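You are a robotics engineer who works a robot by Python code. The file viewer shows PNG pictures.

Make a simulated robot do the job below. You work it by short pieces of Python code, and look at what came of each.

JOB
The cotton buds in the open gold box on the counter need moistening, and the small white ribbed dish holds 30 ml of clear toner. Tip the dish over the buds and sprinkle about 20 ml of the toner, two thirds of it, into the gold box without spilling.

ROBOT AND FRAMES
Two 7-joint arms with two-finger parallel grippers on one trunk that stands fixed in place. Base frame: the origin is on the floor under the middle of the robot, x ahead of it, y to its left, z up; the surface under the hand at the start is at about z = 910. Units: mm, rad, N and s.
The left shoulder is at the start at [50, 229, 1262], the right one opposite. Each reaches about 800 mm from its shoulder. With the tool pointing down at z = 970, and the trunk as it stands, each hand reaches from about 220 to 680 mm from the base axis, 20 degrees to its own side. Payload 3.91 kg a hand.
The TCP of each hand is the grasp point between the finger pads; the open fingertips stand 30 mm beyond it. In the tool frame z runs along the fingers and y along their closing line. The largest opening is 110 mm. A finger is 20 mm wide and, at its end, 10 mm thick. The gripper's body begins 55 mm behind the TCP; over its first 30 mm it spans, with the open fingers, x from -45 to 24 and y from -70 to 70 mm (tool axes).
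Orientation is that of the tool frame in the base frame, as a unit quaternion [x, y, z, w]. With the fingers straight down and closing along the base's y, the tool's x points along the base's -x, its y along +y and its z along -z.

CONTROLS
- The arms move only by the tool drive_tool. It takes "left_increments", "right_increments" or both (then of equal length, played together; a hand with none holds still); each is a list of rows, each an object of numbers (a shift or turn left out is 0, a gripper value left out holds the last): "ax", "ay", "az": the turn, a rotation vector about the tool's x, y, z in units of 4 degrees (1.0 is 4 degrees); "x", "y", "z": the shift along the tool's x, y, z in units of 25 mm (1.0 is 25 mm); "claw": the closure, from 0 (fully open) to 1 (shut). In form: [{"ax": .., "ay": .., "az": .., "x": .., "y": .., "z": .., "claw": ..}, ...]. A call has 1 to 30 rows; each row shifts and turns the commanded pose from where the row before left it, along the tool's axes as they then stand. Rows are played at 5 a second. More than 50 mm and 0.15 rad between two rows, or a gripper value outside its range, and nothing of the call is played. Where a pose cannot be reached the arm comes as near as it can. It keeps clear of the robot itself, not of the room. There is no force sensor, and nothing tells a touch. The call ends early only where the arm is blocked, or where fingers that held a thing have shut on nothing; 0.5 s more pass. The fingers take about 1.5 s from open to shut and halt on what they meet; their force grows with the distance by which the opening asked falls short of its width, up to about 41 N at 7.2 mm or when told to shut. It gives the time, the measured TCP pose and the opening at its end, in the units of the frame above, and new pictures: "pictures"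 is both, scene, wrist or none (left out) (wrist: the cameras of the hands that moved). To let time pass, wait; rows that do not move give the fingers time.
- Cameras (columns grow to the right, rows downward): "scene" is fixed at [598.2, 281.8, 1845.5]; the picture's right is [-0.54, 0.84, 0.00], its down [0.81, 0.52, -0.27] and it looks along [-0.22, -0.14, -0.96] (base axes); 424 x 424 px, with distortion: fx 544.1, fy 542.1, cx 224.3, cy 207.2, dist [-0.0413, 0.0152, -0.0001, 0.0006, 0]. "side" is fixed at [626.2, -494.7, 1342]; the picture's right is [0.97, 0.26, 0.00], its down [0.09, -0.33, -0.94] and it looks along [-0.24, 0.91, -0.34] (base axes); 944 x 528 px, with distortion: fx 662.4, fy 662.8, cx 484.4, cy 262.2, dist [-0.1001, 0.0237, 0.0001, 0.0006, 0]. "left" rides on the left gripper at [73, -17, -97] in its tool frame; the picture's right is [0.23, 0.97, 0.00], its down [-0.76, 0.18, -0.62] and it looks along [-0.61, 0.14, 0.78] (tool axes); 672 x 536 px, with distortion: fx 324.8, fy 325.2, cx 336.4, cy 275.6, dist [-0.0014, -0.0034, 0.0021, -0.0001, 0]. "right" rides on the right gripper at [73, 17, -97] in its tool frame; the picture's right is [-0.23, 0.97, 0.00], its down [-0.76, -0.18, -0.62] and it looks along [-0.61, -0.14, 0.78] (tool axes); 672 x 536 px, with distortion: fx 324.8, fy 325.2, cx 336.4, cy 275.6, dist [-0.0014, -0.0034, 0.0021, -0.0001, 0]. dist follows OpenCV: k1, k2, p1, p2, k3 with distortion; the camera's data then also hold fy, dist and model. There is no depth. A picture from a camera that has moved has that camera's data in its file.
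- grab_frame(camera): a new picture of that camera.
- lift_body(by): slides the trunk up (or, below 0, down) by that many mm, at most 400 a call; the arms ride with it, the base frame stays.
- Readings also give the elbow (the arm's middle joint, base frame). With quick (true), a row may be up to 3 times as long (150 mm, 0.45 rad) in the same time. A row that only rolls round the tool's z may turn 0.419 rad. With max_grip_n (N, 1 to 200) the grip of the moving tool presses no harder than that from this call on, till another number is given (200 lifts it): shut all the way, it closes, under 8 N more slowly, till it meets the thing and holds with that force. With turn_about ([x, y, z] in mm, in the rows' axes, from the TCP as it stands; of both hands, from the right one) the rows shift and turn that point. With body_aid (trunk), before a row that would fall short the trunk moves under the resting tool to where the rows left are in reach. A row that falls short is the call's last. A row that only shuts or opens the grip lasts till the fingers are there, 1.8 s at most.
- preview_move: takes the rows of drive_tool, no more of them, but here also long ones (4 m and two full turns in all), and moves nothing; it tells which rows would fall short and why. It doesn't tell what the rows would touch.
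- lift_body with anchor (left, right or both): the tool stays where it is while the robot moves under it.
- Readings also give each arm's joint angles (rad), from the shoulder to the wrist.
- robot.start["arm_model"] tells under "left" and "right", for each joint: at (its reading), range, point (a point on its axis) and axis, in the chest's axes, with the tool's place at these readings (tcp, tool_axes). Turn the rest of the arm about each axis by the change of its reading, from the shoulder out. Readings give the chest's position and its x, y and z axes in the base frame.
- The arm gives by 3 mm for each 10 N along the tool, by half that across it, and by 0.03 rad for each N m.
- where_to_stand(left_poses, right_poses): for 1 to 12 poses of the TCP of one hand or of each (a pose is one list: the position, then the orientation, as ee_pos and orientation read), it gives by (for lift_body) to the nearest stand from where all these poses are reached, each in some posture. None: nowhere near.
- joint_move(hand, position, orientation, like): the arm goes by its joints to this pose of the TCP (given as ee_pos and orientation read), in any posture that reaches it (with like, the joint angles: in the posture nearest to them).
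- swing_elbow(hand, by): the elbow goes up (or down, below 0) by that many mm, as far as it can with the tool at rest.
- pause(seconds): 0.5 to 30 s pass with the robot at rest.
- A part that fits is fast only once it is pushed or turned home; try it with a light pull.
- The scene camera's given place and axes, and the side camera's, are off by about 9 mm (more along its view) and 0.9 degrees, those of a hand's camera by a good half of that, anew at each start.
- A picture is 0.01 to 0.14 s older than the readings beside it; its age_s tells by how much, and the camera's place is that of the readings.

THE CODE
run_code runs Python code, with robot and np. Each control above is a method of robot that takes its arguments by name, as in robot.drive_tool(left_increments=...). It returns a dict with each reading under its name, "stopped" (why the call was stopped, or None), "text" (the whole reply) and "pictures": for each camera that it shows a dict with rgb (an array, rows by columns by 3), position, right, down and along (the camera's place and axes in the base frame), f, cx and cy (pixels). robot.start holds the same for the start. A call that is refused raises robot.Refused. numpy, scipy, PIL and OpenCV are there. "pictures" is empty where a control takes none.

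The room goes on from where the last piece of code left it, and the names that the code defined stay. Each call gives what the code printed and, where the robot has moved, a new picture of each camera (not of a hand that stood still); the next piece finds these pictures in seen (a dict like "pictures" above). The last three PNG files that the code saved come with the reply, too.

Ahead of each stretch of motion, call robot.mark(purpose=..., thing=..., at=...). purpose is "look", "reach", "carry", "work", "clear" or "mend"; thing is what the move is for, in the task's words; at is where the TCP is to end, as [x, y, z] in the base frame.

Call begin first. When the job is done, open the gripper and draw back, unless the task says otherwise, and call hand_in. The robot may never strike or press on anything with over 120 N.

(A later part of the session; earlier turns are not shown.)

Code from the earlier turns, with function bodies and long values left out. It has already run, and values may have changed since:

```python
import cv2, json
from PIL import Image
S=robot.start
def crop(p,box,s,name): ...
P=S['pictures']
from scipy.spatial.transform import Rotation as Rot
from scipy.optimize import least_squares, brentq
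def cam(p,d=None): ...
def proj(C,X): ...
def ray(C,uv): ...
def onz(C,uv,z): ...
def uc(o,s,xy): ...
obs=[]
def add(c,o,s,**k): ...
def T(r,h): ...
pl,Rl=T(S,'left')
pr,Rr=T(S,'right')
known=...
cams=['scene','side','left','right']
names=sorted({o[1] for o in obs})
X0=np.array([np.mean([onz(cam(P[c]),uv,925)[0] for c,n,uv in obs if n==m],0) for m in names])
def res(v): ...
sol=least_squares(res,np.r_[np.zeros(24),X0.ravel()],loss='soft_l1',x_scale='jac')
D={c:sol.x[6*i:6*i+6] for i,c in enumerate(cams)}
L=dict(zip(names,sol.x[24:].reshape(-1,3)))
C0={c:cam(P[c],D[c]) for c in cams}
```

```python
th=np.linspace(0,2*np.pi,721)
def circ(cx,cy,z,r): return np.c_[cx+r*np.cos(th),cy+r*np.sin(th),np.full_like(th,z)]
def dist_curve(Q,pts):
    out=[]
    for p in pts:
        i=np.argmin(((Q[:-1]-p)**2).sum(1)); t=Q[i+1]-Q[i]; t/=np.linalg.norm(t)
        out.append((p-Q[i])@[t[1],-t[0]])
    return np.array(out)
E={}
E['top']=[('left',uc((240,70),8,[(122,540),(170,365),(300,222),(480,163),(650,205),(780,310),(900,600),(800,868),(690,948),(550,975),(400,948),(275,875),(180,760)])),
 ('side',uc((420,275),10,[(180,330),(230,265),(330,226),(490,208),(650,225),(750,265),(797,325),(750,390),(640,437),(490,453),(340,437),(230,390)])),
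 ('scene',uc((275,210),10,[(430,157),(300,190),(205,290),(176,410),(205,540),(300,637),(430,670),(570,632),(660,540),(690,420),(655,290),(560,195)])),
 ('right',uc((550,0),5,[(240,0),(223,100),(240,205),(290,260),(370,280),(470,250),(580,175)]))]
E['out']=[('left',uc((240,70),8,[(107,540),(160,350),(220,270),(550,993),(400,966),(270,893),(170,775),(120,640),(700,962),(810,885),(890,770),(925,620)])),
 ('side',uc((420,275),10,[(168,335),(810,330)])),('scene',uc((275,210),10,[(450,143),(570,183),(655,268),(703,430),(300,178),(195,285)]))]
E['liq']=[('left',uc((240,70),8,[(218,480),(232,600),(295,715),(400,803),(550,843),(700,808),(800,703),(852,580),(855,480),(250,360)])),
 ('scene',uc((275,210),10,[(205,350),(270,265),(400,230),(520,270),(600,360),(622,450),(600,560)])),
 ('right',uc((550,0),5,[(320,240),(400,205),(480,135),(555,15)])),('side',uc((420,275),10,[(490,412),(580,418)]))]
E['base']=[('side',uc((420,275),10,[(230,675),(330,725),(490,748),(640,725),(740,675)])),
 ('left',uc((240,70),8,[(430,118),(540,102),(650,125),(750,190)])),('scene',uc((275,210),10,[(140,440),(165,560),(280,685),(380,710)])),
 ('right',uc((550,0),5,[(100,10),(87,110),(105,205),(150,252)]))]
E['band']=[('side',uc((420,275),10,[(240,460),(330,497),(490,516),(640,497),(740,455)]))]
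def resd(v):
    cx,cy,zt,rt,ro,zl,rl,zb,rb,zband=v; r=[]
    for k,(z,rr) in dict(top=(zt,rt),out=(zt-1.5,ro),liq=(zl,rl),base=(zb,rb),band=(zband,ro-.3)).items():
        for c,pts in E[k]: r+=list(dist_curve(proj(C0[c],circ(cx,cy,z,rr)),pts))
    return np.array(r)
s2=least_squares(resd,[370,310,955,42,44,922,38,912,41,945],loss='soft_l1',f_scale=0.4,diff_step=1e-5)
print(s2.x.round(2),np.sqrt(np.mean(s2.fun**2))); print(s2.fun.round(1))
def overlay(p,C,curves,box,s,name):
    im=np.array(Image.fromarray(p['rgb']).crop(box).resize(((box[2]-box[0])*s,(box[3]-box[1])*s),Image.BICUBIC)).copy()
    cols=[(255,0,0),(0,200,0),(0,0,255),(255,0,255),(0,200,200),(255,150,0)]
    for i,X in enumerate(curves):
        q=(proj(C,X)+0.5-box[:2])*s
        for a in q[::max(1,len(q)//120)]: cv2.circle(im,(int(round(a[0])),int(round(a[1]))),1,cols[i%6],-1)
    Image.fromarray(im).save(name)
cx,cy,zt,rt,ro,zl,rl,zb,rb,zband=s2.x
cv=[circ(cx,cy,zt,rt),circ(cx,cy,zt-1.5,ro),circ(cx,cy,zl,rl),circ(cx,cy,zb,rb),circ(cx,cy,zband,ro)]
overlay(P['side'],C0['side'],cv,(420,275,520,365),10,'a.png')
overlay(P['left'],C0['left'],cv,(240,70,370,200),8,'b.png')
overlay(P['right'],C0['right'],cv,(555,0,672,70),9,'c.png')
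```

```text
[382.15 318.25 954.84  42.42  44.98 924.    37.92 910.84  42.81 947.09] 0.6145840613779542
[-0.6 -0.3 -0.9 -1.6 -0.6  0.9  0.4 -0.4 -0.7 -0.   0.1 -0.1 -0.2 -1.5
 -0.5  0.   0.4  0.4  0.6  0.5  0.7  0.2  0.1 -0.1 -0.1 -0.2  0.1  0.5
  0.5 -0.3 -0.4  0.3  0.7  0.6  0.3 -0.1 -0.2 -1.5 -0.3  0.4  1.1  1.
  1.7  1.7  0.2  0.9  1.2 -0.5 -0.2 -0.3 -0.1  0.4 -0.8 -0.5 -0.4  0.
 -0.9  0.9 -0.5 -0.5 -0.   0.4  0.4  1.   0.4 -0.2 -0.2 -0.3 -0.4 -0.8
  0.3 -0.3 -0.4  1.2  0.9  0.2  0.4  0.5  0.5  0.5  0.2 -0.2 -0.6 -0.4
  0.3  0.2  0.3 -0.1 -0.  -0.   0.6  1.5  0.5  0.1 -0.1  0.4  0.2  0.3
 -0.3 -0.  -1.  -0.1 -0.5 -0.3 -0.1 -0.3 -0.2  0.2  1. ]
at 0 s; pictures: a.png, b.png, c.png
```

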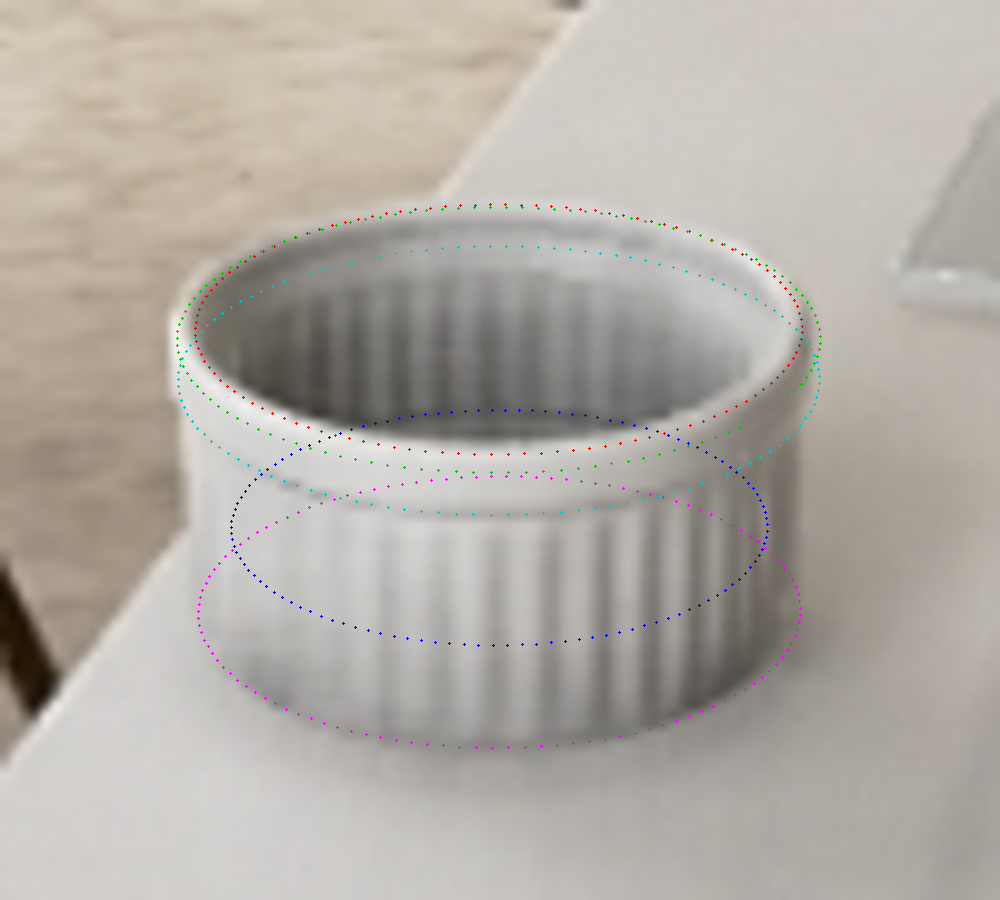

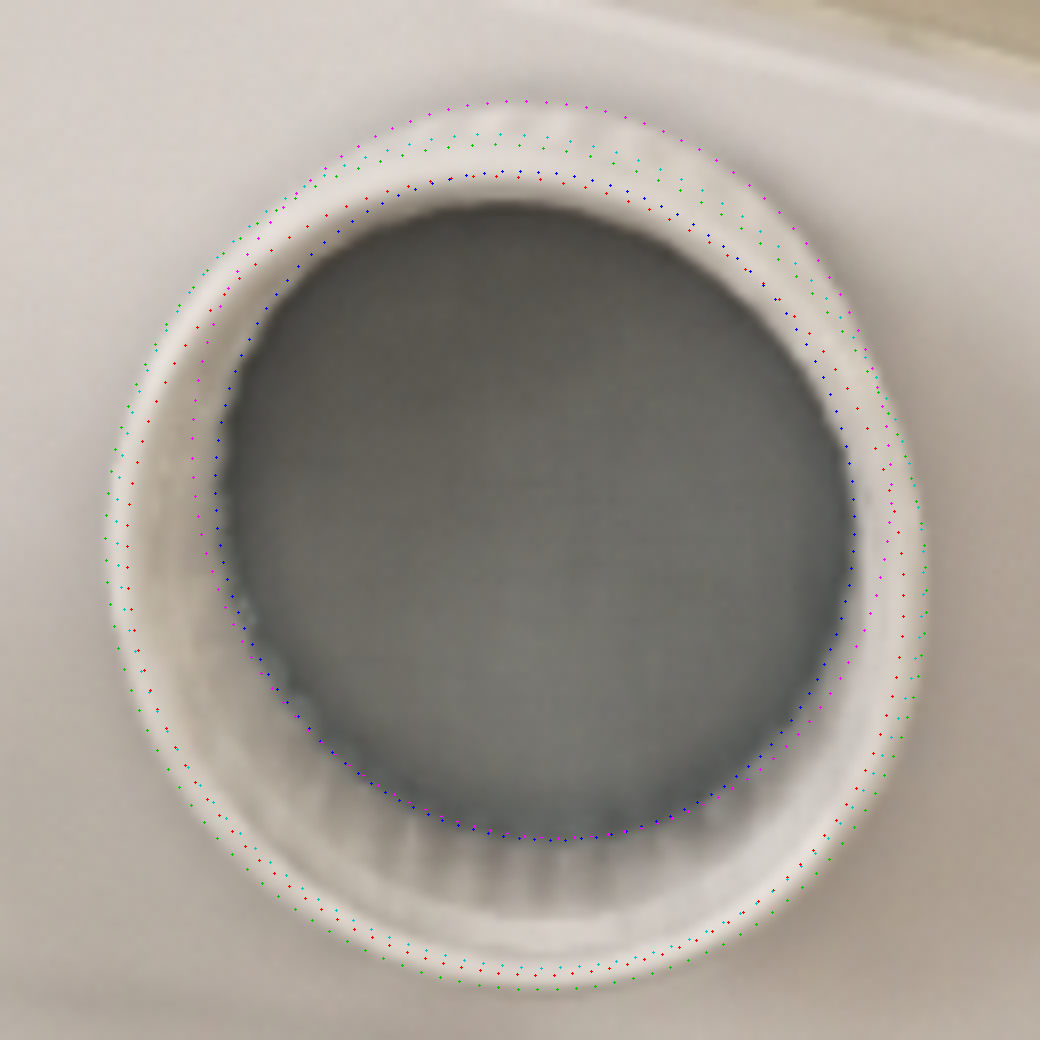

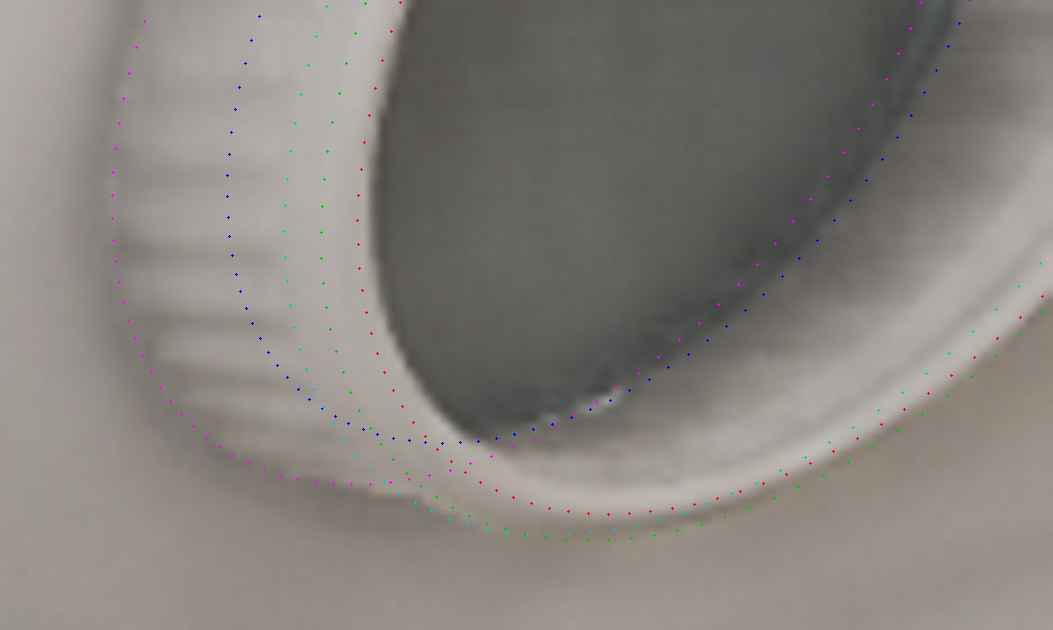

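```python
R0=np.diag([-1.,1,-1])
def Rt(psi,pitch): return Rot.from_euler('z',-psi,degrees=True).as_matrix()@Rot.from_euler('y',-pitch,degrees=True).as_matrix()@R0
def rows(start,poses,claw=None):
    p,R=start; out=[]
    for i,(q,Q) in enumerate(poses):
        d=R.T@(q-p)/25; a=np.degrees(Rot.from_matrix(R.T@Q).as_rotvec())/4
        r=dict(x=float(d[0]),y=float(d[1]),z=float(d[2]),ax=float(a[0]),ay=float(a[1]),az=float(a[2]))
        if claw is not None: r['claw']=float(claw[i] if hasattr(claw,'__len__') else claw)
        out.append(r); p,R=q,Q
    return out
def slerp(A,B,s): return A@Rot.from_rotvec(Rot.from_matrix(A.T@B).as_rotvec()*s).as_matrix()
def ease(n): 
    t=np.arange(1,n+1)/n; return t*t*(3-2*t)
def pourpose(psi,lean,tilt,lip,rim_above=7.,rl=42.):
    Rd=Rot.from_euler('z',-psi,degrees=True).as_matrix()@Rot.from_euler('y',-tilt,degrees=True).as_matrix()
    return np.array(lip,float)-Rd@[-rl,0,rim_above],Rt(psi,tilt-lean)
G=np.array([382,318.2,948.])
for psi,lean in [(0,25),(20,25),(30,20),(30,25),(40,20)]:
    Rg=Rt(psi,-lean)
    poses=[(G+[0,0,70],Rg),(G,Rg),(G+[0,0,70],Rg),pourpose(psi,lean,0,(600,135,1010)),pourpose(psi,lean,45,(610,135,985)),pourpose(psi,lean,72,(610,130,970))]
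    r=robot.preview_move(left_increments=rows((pl,Rl),poses)); print(psi,lean,r['text'])
crop(P['side'],(280,0,500,130),5,'a.png')
print(proj(C0['side'],pr+Rr@[73,17,-97]),proj(C0['side'],pl+Rl@[73,-17,-97]),proj(C0['scene'],pl+Rl@[73,-17,-97]))
```

```text
0 25 left hand would fall short: row 4, 5, 6 (row 4: joint 1, 2 at its end (1 is at the shoulder); short by 244.0 mm and 0.0 rad; another posture of the arm reaches the last pose; with body_aid the robot looks for a place from which the rows are in reach)
20 25 left hand would fall short: row 4, 5, 6 (row 4: joint 1, 2 at its end (1 is at the shoulder); short by 260.0 mm and 0.0 rad; another posture of the arm reaches the last pose; with body_aid the robot looks for a place from which the rows are in reach)
30 20 left hand would fall short: row 4, 5, 6 (row 4: joint 1, 2 at its end (1 is at the shoulder); short by 244.0 mm and 0.0 rad; another posture of the arm reaches the last pose; with body_aid the robot looks for a place from which the rows are in reach)
30 25 left hand would fall short: row 4, 5, 6 (row 4: joint 1, 2 at its end (1 is at the shoulder); short by 263.0 mm and 0.0 rad; another posture of the arm reaches the last pose; with body_aid the robot looks for a place from which the rows are in reach)
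40 20 left hand would fall short: row 4, 5, 6 (row 4: joint 1, 2 at its end (1 is at the shoulder); short by 246.0 mm and 0.0 rad; another posture of the arm reaches the last pose; with body_aid the robot looks for a place from which the rows are in reach)
[[335.02189231  33.09441338]] [[399.67638474  85.07893774]] [[406.14377804 135.86830558]]
at 0 s; pictures: scene, side, a.png
```

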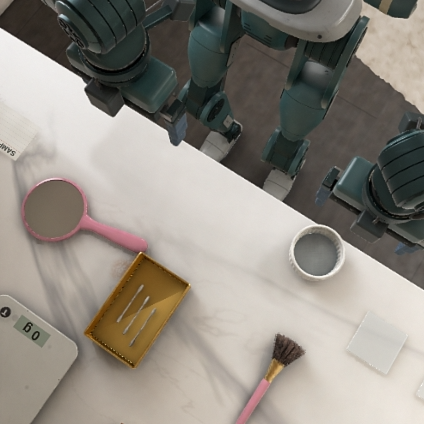

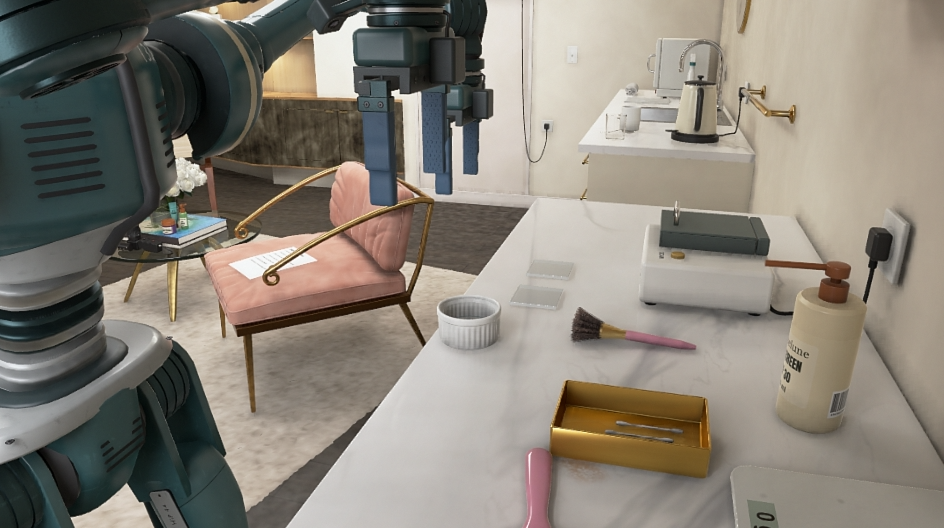

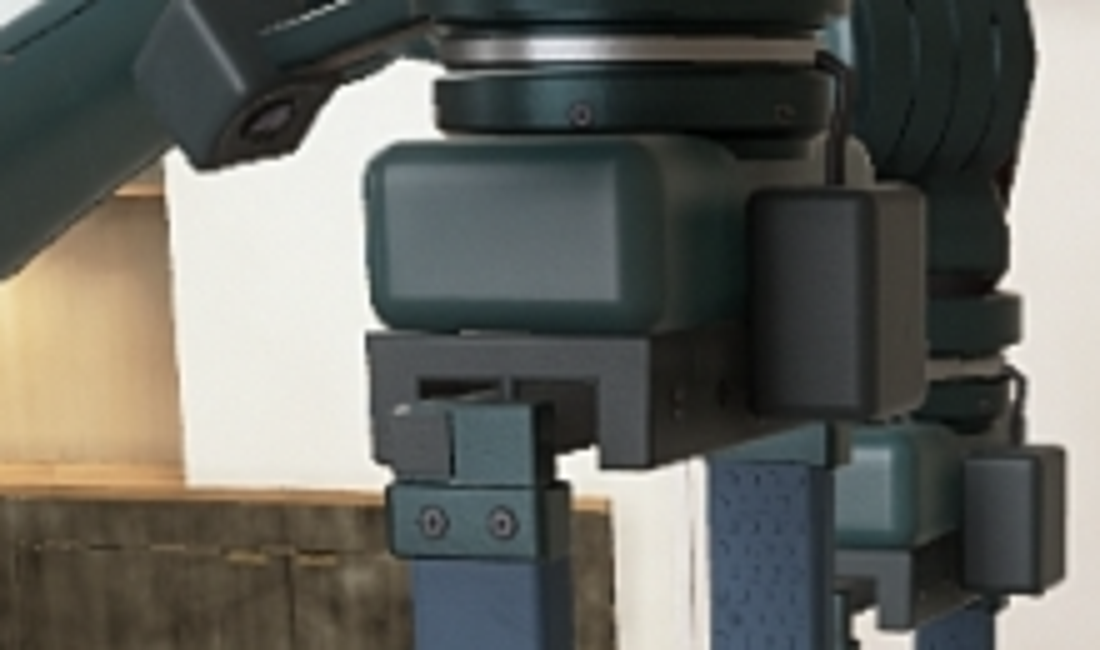

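```python
AM=S['arm_model']; CH=np.array(S['chest position'])
def fk(q,h='left',full=False):
    m=AM[h]; R=np.eye(3); t=np.zeros(3); pts=[]
    for i in range(7):
        a=np.array(m['axis'][i]); p=np.array(m['point'][i]); pts.append(R@p+t+CH)
        Q=Rot.from_rotvec(a/np.linalg.norm(a)*(q[i]-m['at'][i])).as_matrix()
        t=t+R@(p-Q@p); R=R@Q
    tcp=R@np.array(m['tcp'])+t+CH; Rr_=R@np.array(m['tool_axes']).T
    return (tcp,Rr_,np.array(pts)) if full else (tcp,Rr_)
rng=np.array(AM['left']['range'])
def ik(p,R,q0,ez=None):
    def f(q):
        a,B,pts=fk(q,full=True)
        r=np.r_[(a-p),200*Rot.from_matrix(R.T@B).as_rotvec(),0.5*(q-q0)]
        return r if ez is None else np.r_[r,0.1*(pts[3][2]-ez)]
    s=least_squares(f,np.clip(q0,rng[:,0]+.02,rng[:,1]-.02),bounds=(rng[:,0],rng[:,1]))
    return s.x,np.linalg.norm(s.fun[:6])
q0=np.array(AM['left']['at'])
psi,lean=30,15
Rg=Rt(psi,-lean); pre=G+[0,0,85]
for ez in [1200,1250,1300,1340,1380]:
    q,e=ik(pre,Rg,np.array([1.8,0.9,-1.5,1.7,1.5,-1.6,0.5]),ez)
    path=[fk(q0+(q-q0)*s,full=True) for s in np.linspace(0,1,11)]
    print(ez,q.round(2),round(e,2),path[-1][2][3].round())
    print('   ',[tuple(a[0].round().astype(int).tolist()) for a in path])
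    print('   ',[int(np.degrees(np.arccos(-a[1][2,2]))) for a in path])
```

```text
1200 [ 1.13  1.08 -1.18  1.92  1.45 -1.89  0.28] 0.0 [ 201.  494. 1200.]
    [(361, 338, 1157), (352, 373, 1149), (343, 397, 1135), (335, 410, 1117), (331, 413, 1096), (331, 407, 1075), (336, 394, 1057), (344, 376, 1043), (355, 356, 1034), (368, 336, 1031), (382, 318, 1033)]
    [0, 0, 1, 4, 6, 8, 10, 12, 12, 13, 15]
1250 [ 1.5   1.11 -1.63  1.92  1.57 -1.71  0.3 ] 0.0 [ 206.  497. 1250.]
    [(361, 338, 1157), (351, 374, 1148), (341, 397, 1133), (333, 407, 1112), (331, 405, 1089), (333, 393, 1067), (339, 375, 1050), (348, 355, 1037), (358, 336, 1030), (369, 323, 1028), (382, 318, 1033)]
    [0, 1, 3, 6, 9, 12, 13, 14, 13, 13, 15]
1300 [ 1.85  1.06 -2.07  1.92  1.69 -1.54  0.28] 0.0 [ 213.  491. 1300.]
    [(361, 338, 1157), (350, 375, 1146), (339, 395, 1127), (333, 399, 1103), (333, 388, 1078), (338, 368, 1056), (345, 343, 1039), (353, 320, 1029), (362, 306, 1023), (371, 304, 1024), (382, 318, 1033)]
    [0, 2, 6, 10, 14, 17, 19, 18, 16, 13, 15]
1340 [ 2.07  0.97 -2.37  1.92  1.79 -1.39  0.26] 0.0 [ 221.  477. 1340.]
    [(361, 338, 1157), (349, 374, 1144), (339, 390, 1121), (335, 387, 1094), (337, 367, 1068), (343, 338, 1046), (350, 307, 1031), (357, 284, 1022), (363, 275, 1018), (371, 286, 1020), (382, 318, 1033)]
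    [0, 3, 9, 14, 19, 23, 24, 22, 18, 14, 15]
1380 [ 2.21  0.87 -2.57  1.92  1.89 -1.26  0.22] 0.05 [ 228.  459. 1372.]
    [(361, 338, 1157), (349, 373, 1141), (339, 384, 1115), (337, 372, 1086), (341, 344, 1059), (347, 307, 1040), (353, 272, 1026), (356, 249, 1017), (361, 246, 1012), (370, 269, 1015), (382, 318, 1033)]
    [0, 5, 11, 18, 24, 28, 29, 26, 21, 15, 15]
at 0 s; pictures: none, as the robot has not moved
```

```python
def segd(a,b,X):
    t=np.clip((X-a)@(b-a)/((b-a)@(b-a)),0,1); return np.linalg.norm(X-a-t[:,None]*(b-a),axis=1).min()
RH=np.array([pr+Rr@[x,70,z] for x in(-24,24) for z in (30,0,-30,-60,-100)]+[pr+Rr@[-45,20,-70],pr+Rr@[85,35,-100],pr+Rr@[0,50,-190],pr+Rr@[-50,0,-190]])
for psi in (20,30,40):
    Rg=Rt(psi,-lean)
    q,e=ik(pre,Rg,np.array([1.4,1.1,-1.5,1.9,1.5,-1.7,0.3]),1250); print('psi',psi,q.round(2))
    for nm,(p,R) in [('G',(G,Rg)),('mid',pourpose(psi,lean,0,(480,220,1005))),('t12',pourpose(psi,lean,12,(560,165,1000))),('t25',pourpose(psi,lean,25,(595,145,992))),('t38',pourpose(psi,lean,38,(605,140,988))),('t50',pourpose(psi,lean,50,(607,140,982))),('t72',pourpose(psi,lean,72,(607,125,968)))]:
        q,e=ik(p,R,q); _,_,pts=fk(q,full=True)
        print(nm,p.round(),q.round(2),round(e,1),'elbow',pts[3].round(),'wrist',pts[5].round(),'clr',round(segd(pts[3],pts[5],RH)),round(segd(pts[5],p,RH)),'cam',(p+R@[73,-17,-97]).round())
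```

```text
psi 20 [ 1.5   1.12 -1.63  1.9   1.61 -1.7   0.44]
G [382. 318. 948.] [ 1.35  1.07 -1.71  1.82  1.49 -1.51  0.42] 0.0 elbow [ 213.  491. 1222.] wrist [ 428.  301. 1132.] clr 213 213 cam [ 334.  318. 1061.]
mid [519. 206. 998.] [ 1.45  0.52 -1.63  1.22  1.6  -1.67  0.35] 0.0 elbow [ 327.  366. 1227.] wrist [ 566.  189. 1182.] clr 148 156 cam [ 471.  205. 1111.]
t12 [ 600.  150. 1002.] [ 1.46  0.29 -1.61  0.88  1.54 -1.5   0.24] 0.0 elbow [ 351.  297. 1228.] wrist [ 609.  147. 1192.] clr 127 177 cam [ 530.  158. 1103.]
t25 [ 634.  131. 1003.] [ 1.45  0.3  -1.59  0.93  1.46 -1.29  0.29] 0.0 elbow [ 350.  302. 1225.] wrist [ 603.  142. 1191.] clr 124 169 cam [ 544.  145. 1086.]
t38 [ 640.  127. 1008.] [ 1.43  0.43 -1.58  1.16  1.31 -1.09  0.45] 0.0 elbow [ 338.  339. 1220.] wrist [ 570.  153. 1183.] clr 124 143 cam [ 536.  147. 1069.]
t50 [ 637.  129. 1010.] [ 1.37  0.54 -1.57  1.37  1.08 -0.91  0.62] 0.0 elbow [ 321.  373. 1209.] wrist [ 535.  166. 1165.] clr 118 121 cam [ 523.  152. 1047.]
t72 [ 625.  118. 1006.] [ 1.1   0.65 -1.39  1.59  0.42 -0.72  0.98] 0.0 elbow [ 283.  400. 1147.] wrist [ 476.  173. 1109.] clr 121 121 cam [506. 144. 997.]
psi 30 [ 1.5   1.11 -1.63  1.92  1.57 -1.71  0.3 ]
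G [382. 318. 948.] [ 1.35  1.06 -1.71  1.84  1.44 -1.53  0.28] 0.0 elbow [ 215.  489. 1222.] wrist [ 425.  294. 1132.] clr 206 206 cam [ 334.  326. 1061.]
mid [516. 199. 998.] [ 1.45  0.51 -1.63  1.25  1.56 -1.68  0.23] 0.0 elbow [ 329.  362. 1227.] wrist [ 559.  174. 1182.] clr 134 142 cam [ 469.  207. 1111.]
t12 [ 597.  144. 1002.] [ 1.45  0.28 -1.59  0.9   1.52 -1.51  0.1 ] 0.0 elbow [ 352.  296. 1227.] wrist [ 605.  139. 1192.] clr 122 171 cam [ 530.  163. 1103.]
t25 [ 631.  124. 1003.] [ 1.44  0.3  -1.56  0.93  1.46 -1.3   0.11] 0.0 elbow [ 350.  302. 1222.] wrist [ 602.  141. 1191.] clr 123 168 cam [ 545.  154. 1086.]
t38 [ 637.  121. 1008.] [ 1.4   0.43 -1.53  1.15  1.35 -1.08  0.22] 0.0 elbow [ 336.  341. 1214.] wrist [ 573.  158. 1183.] clr 129 147 cam [ 538.  159. 1069.]
t50 [ 635.  124. 1010.] [ 1.34  0.56 -1.51  1.34  1.2  -0.88  0.35] 0.0 elbow [ 317.  376. 1201.] wrist [ 541.  178. 1165.] clr 130 133 cam [ 527.  167. 1047.]
t72 [ 624.  115. 1006.] [ 1.05  0.67 -1.31  1.55  0.67 -0.58  0.61] 0.0 elbow [ 274.  406. 1140.] wrist [ 486.  195. 1109.] clr 139 139 cam [511. 161. 997.]
psi 40 [ 1.5   1.1  -1.63  1.95  1.53 -1.72  0.15]
G [382. 318. 948.] [ 1.35  1.05 -1.72  1.86  1.4  -1.54  0.14] 0.0 elbow [ 216.  489. 1222.] wrist [ 420.  287. 1132.] clr 200 200 cam [ 336.  334. 1061.]
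mid [512. 193. 998.] [ 1.45  0.5  -1.63  1.3   1.53 -1.69  0.1 ] 0.0 elbow [ 329.  361. 1226.] wrist [ 550.  161. 1182.] clr 121 128 cam [ 466.  209. 1111.]
t12 [ 593.  138. 1002.] [ 1.45  0.28 -1.58  0.93  1.5  -1.52 -0.05] 0.0 elbow [ 351.  297. 1225.] wrist [ 600.  131. 1192.] clr 116 164 cam [ 530.  168. 1103.]
t25 [ 626.  119. 1003.] [ 1.42  0.3  -1.53  0.94  1.47 -1.31 -0.06] 0.0 elbow [ 349.  302. 1219.] wrist [ 601.  140. 1191.] clr 122 167 cam [ 548.  163. 1086.]
t38 [ 634.  116. 1008.] [ 1.37  0.43 -1.48  1.13  1.41 -1.1  -0.  ] 0.0 elbow [ 335.  341. 1208.] wrist [ 577.  164. 1183.] clr 134 153 cam [ 542.  170. 1069.]
t50 [ 632.  119. 1010.] [ 1.3   0.56 -1.45  1.31  1.33 -0.88  0.06] 0.0 elbow [ 315.  377. 1193.] wrist [ 548.  189. 1165.] clr 142 145 cam [ 532.  180. 1047.]
t72 [ 622.  112. 1006.] [ 1.08  0.69 -1.33  1.49  1.06 -0.48  0.18] 0.0 elbow [ 275.  411. 1148.] wrist [ 500.  215. 1109.] clr 158 158 cam [518. 177. 997.]
at 0 s; pictures: none, as the robot has not moved
```

```python
print('bottle base',onz(C0['side'],[(810,418)],911).round())
psi,lean=30,15
Rg=Rt(psi,-lean); pre=G+[0,0,80]
q,e=ik(pre,Rg,np.array([1.4,1.1,-1.5,1.9,1.5,-1.7,0.3]),1245)
def show(r): print({k:v for k,v in r.items() if k.startswith('left') or k in('t','stopped','chest position','right_ee_pos')})
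robot.mark(purpose='reach',thing='small white ribbed dish',at=G.tolist())
r=robot.joint_move(hand='left',position=pre.tolist(),orientation=Rot.from_matrix(Rg).as_quat().tolist(),like=q.tolist())
show(r); r1=r
```

```text
bottle base [[821. 217. 911.]]
{'stopped': None, 't': 3.8, 'left_ee_pos': [381.2, 318.3, 1027.3], 'left_orientation': [0.258, 0.957, 0.033, -0.126], 'left_finger_gap': 109.7, 'left_joint angles': [1.414, 1.107, -1.543, 1.915, 1.543, -1.738, 0.29], 'left_elbow': [207.2, 493.8, 1237.6], 'right_ee_pos': [415.0, 29.2, 1227.9], 'chest position': [0.3, 0.0, 1262.3]}
at 4 s; pictures: scene, left, side
```

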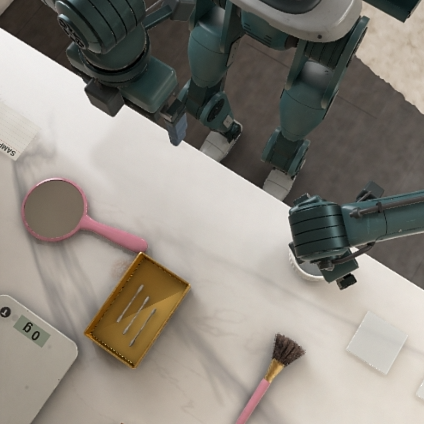

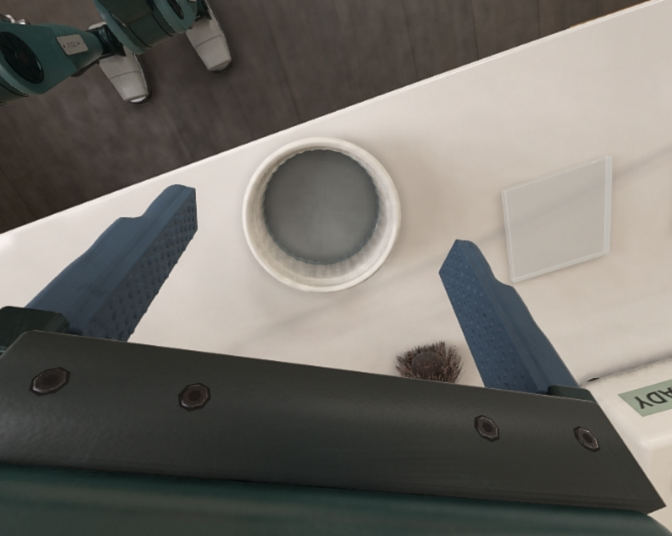

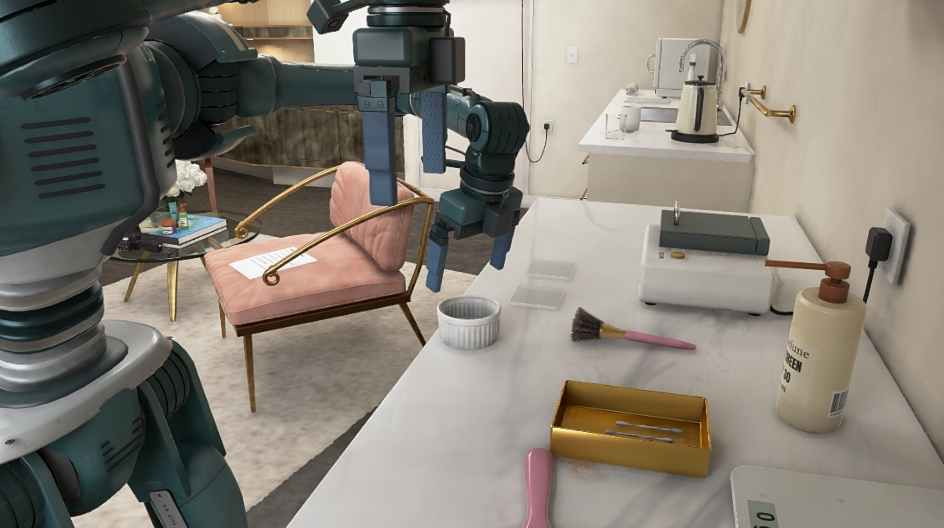

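```python
P1=dict(seen); C1=cam(P1['left'],D['left'])
overlay(P1['left'],C1,cv[:3],(230,125,415,305),6,'a.png')
crop(P1['left'],(230,125,415,305),6,'b.png')
crop(P1['left'],(485,140,630,295),6,'c.png')
print((proj(C1,np.array([L[k] for k in('sa','sb','sc','sd')]))+.5-(485,140))*6)
```

```text
[[114.88970867 311.3334974 ]
 [763.87179416  94.05638797]
 [752.04177547 684.9781168 ]
 [176.06153669 853.68613237]]
at 4 s; pictures: a.png, b.png, c.png
```

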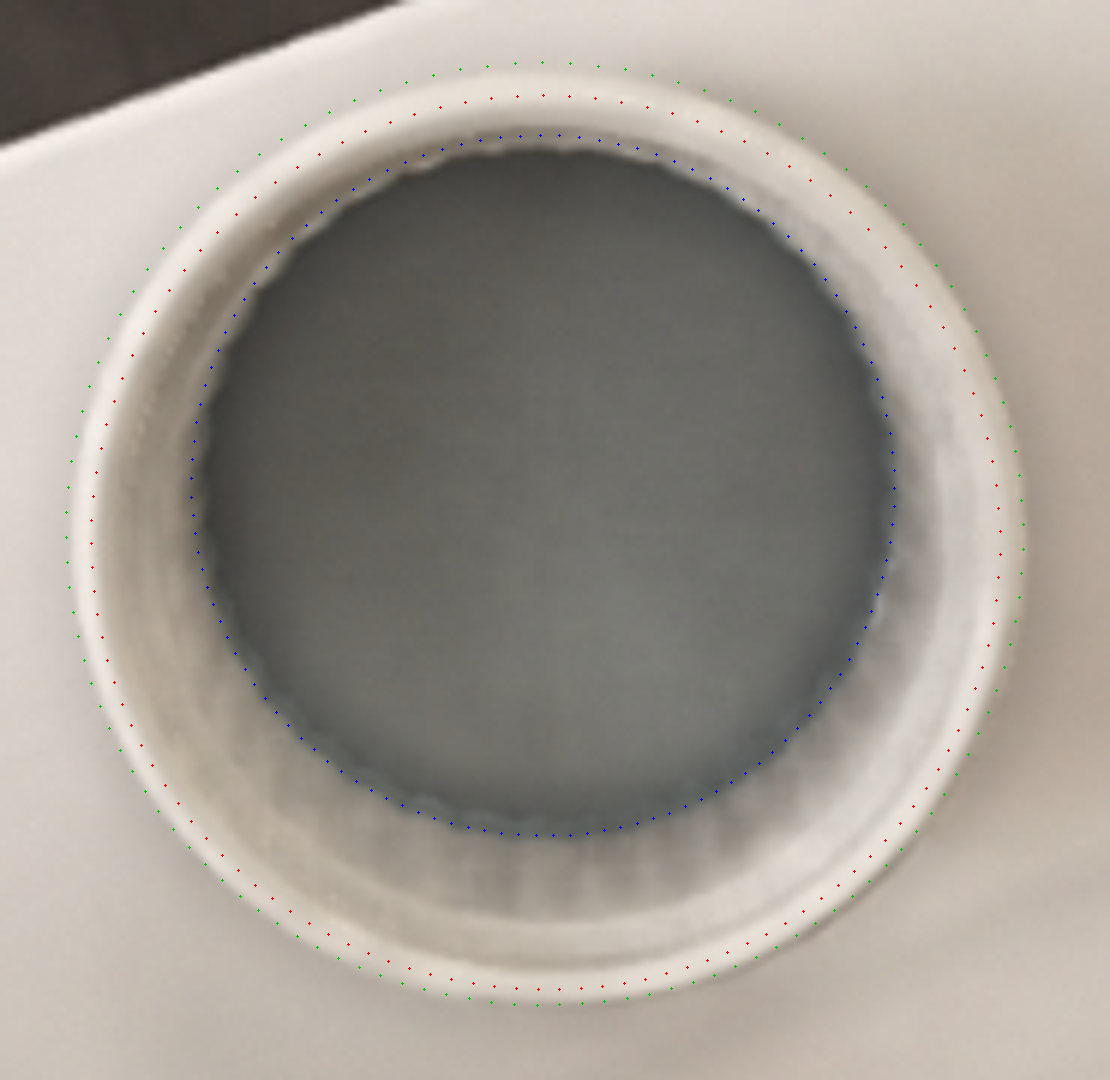

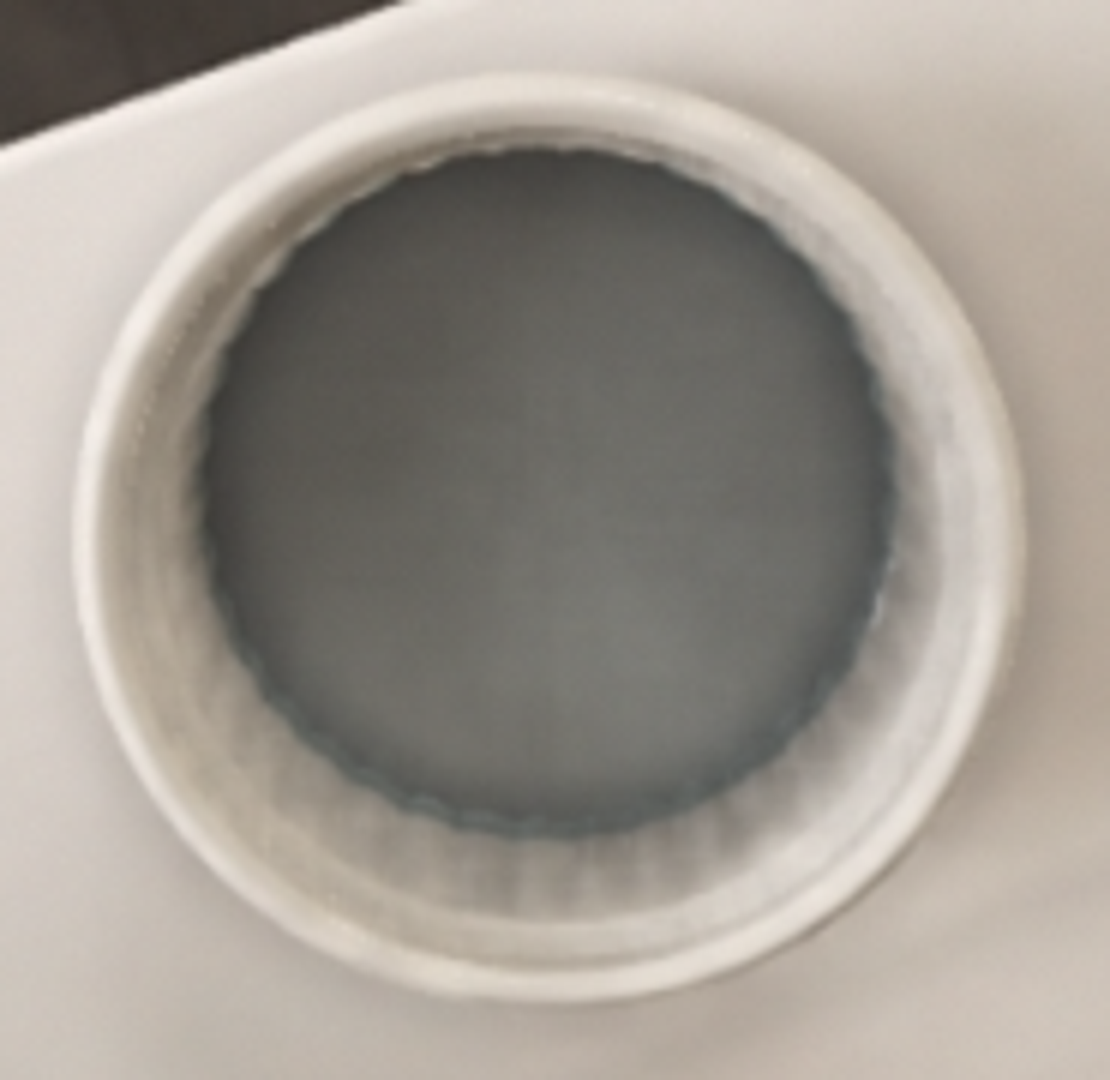

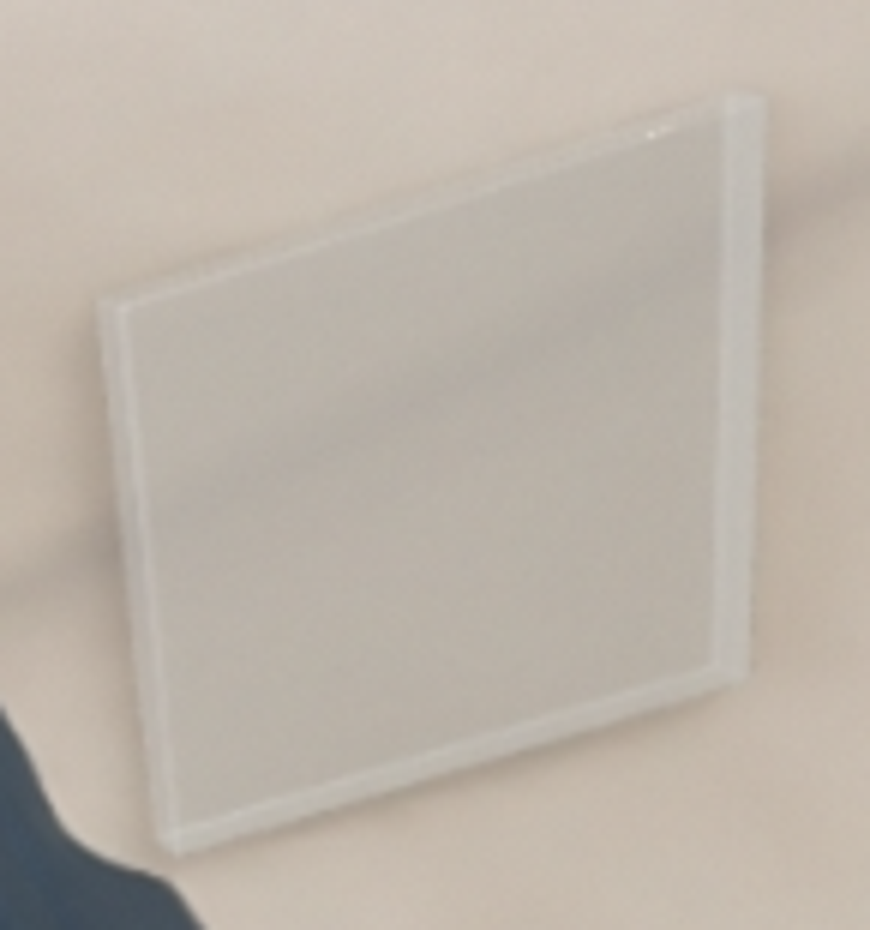

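```python
G=np.array([382.8,318.2,948.])
cur=(pre,Rg)
def go(poses,claw=None,**k):
    global cur
    r=robot.drive_tool(left_increments=rows(cur,poses,claw),**k); cur=poses[-1]
    p,R=T(r,'left'); print('t',r['t'],'stop',r['stopped'],'pos',p,'err',(p-cur[0]).round(1),np.degrees(Rot.from_matrix(cur[1].T@R).as_rotvec()).round(2),'gap',r['left_finger_gap'],r['left_joint angles'],r['left_elbow'])
    return r
robot.mark(purpose='reach',thing='small white ribbed dish',at=G.tolist())
r2a=go([(pre+(G-pre)*s,Rg) for s in ease(7)],pictures='wrist')
assert r2a['stopped'] is None and np.linalg.norm(T(r2a,'left')[0]-G)<3
r2=go([(G,Rg)],claw=1)
print(r2['text'])
```

```text
t 5.7 stop None pos [381.9 318.5 948.8] err [-0.9  0.3  0.8] [ 0.19 -0.07  0.06] gap 109.7 [1.26, 1.059, -1.599, 1.833, 1.415, -1.574, 0.271] [209.7, 492.7, 1210.0]
t 7.1 stop None pos [381.9 318.6 948.7] err [-0.9  0.4  0.7] [ 0.17 -0.06  0.2 ] gap 87.3 [1.26, 1.059, -1.599, 1.833, 1.415, -1.574, 0.271] [209.7, 492.7, 1210.0]
t: 7.1
left_ee_pos: [381.9, 318.6, 948.7]
left_orientation: [0.258, 0.957, 0.032, -0.126]
left_finger_gap: 87.3
left_joint angles: [1.26, 1.059, -1.599, 1.833, 1.415, -1.574, 0.271]
left_elbow: [209.7, 492.7, 1210.0]
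right_ee_pos: [415.0, 29.1, 1227.9]
right_orientation: [0.001, 1.0, 0.001, 0.0]
right_finger_gap: 109.9
right_joint angles: [1.862, 0.152, -1.431, 1.501, -1.292, 1.768, -1.745]
right_elbow: [346.7, -255.5, 1354.7]
left joints allow a turn about the tool's z of: [3.142, -2.618]
trunk travel left (down, up): [-482.0, 21.0]
chest position: [0.4, -0.1, 1262.3]
chest axes: [[1.0, 0.0, 0.0], [0.0, 1.0, 0.0], [0.0, 0.0, 1.0]]
at 7 s; pictures: scene, left, side
```

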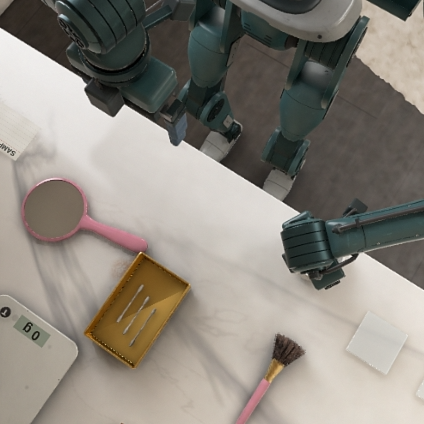

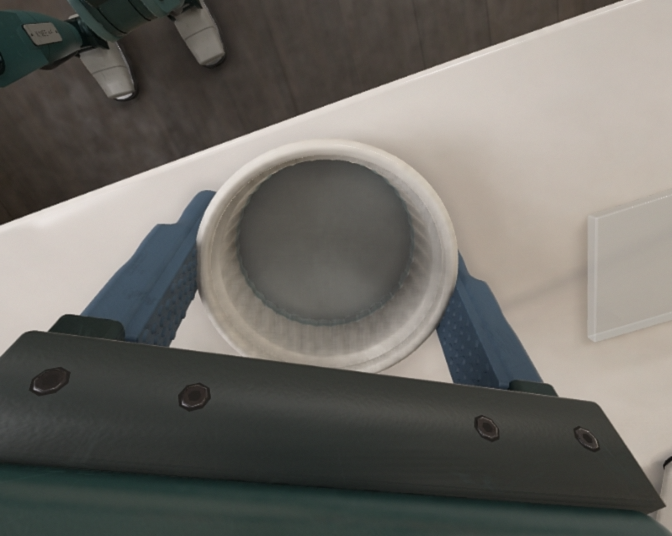

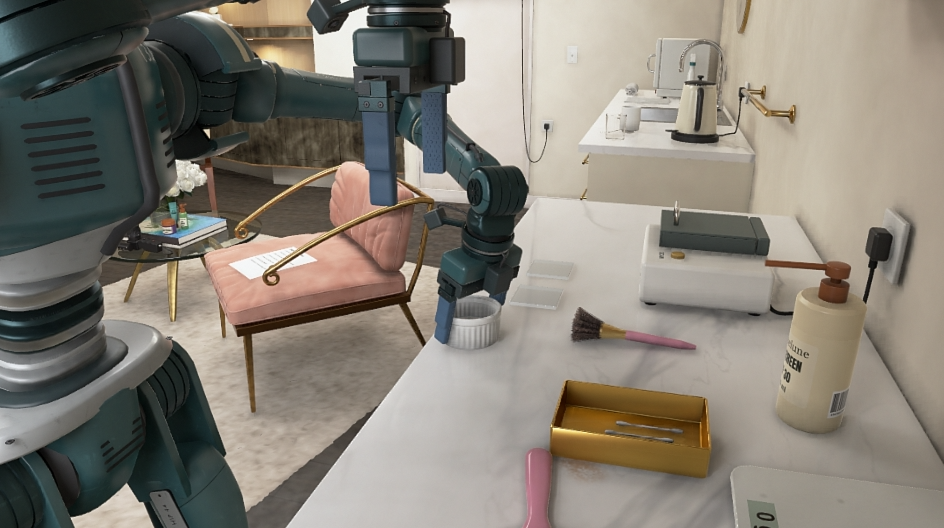

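```python
P2=dict(seen); C2=cam(P2['left'],D['left']); P2a=r2a['pictures']['left']
BX=(180,125,480,385)
crop(P2a,BX,4,'a.png'); crop(P2['left'],BX,4,'b.png')
overlay(P2['left'],C2,cv[:3],BX,4,'c.png')
from scipy.interpolate import CubicSpline, PchipInterpolator
def Rdish(tilt): return Rot.from_euler('z',-psi,degrees=True).as_matrix()@Rot.from_euler('y',-tilt,degrees=True).as_matrix()
def lowest(p,tilt):
    X=circ(0,0,-38,43)@Rdish(tilt).T+p; return X[np.argmin(X[:,2])]
pe,Re=pourpose(psi,lean,36,(606,140,988))
u=np.array([0,.1,.25,.55,.8,1.]); W=np.array([G,G+[2,-2,27],[412,293,1003],[510,218,1012],[590,158,1015],pe])
sp=PchipInterpolator(u,W); tl=PchipInterpolator([0,.6,.8,1],[0,0,10,36])
ss=ease(22); tt=np.r_[np.zeros(12),36*ease(10)]
carry=[(sp(s),Rt(psi,t-lean)) for s,t in zip(ss,tt)]
for (p,R),t in zip(carry,tt): print(p.round(),round(t,1),lowest(p,t).round(),round(np.linalg.norm(p-190*R[:,2]-[50,229,1262])))
extra=[pourpose(psi,lean,t,(606,y,z)) for t,y,z in[(48,140,983),(58,128,978),(72,115,968)]]
print(robot.preview_move(left_increments=rows(cur,carry+extra))['text'])
```

```text
[383. 318. 950.] 0.0 [420. 297. 912.] 402
[383. 318. 955.] 0.0 [420. 297. 917.] 401
[383. 318. 963.] 0.0 [421. 296. 925.] 399
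[384. 317. 972.] 0.0 [422. 295. 934.] 397
[387. 314. 982.] 0.0 [425. 292. 944.] 397
[396. 306. 994.] 0.0 [434. 285. 956.] 402
[ 410.  295. 1002.] 0.0 [447. 274. 964.] 411
[ 425.  283. 1006.] 0.0 [462. 261. 968.] 425
[ 445.  267. 1008.] 0.0 [483. 245. 970.] 444
[ 469.  249. 1010.] 0.0 [506. 228. 972.] 466
[ 493.  231. 1011.] 0.0 [530. 209. 973.] 491
[ 516.  214. 1012.] 0.0 [553. 192. 974.] 514
[ 538.  197. 1013.] 1.0 [501. 218. 975.] 535
[ 559.  181. 1014.] 3.7 [524. 201. 974.] 549
[ 579.  167. 1015.] 7.8 [546. 185. 971.] 557
[ 595.  154. 1015.] 12.7 [566. 171. 968.] 560
[ 608.  144. 1014.] 18.0 [583. 159. 964.] 558
[ 619.  136. 1012.] 23.3 [598. 148. 960.] 555
[ 628.  129. 1010.] 28.2 [611. 139. 956.] 550
[ 634.  125. 1008.] 32.3 [620. 133. 953.] 545
[ 638.  122. 1007.] 35.0 [626. 129. 952.] 542
[ 639.  121. 1007.] 36.0 [628. 127. 951.] 541
every row is in reach
at 7 s; pictures: scene, side, a.png, b.png, c.png
```

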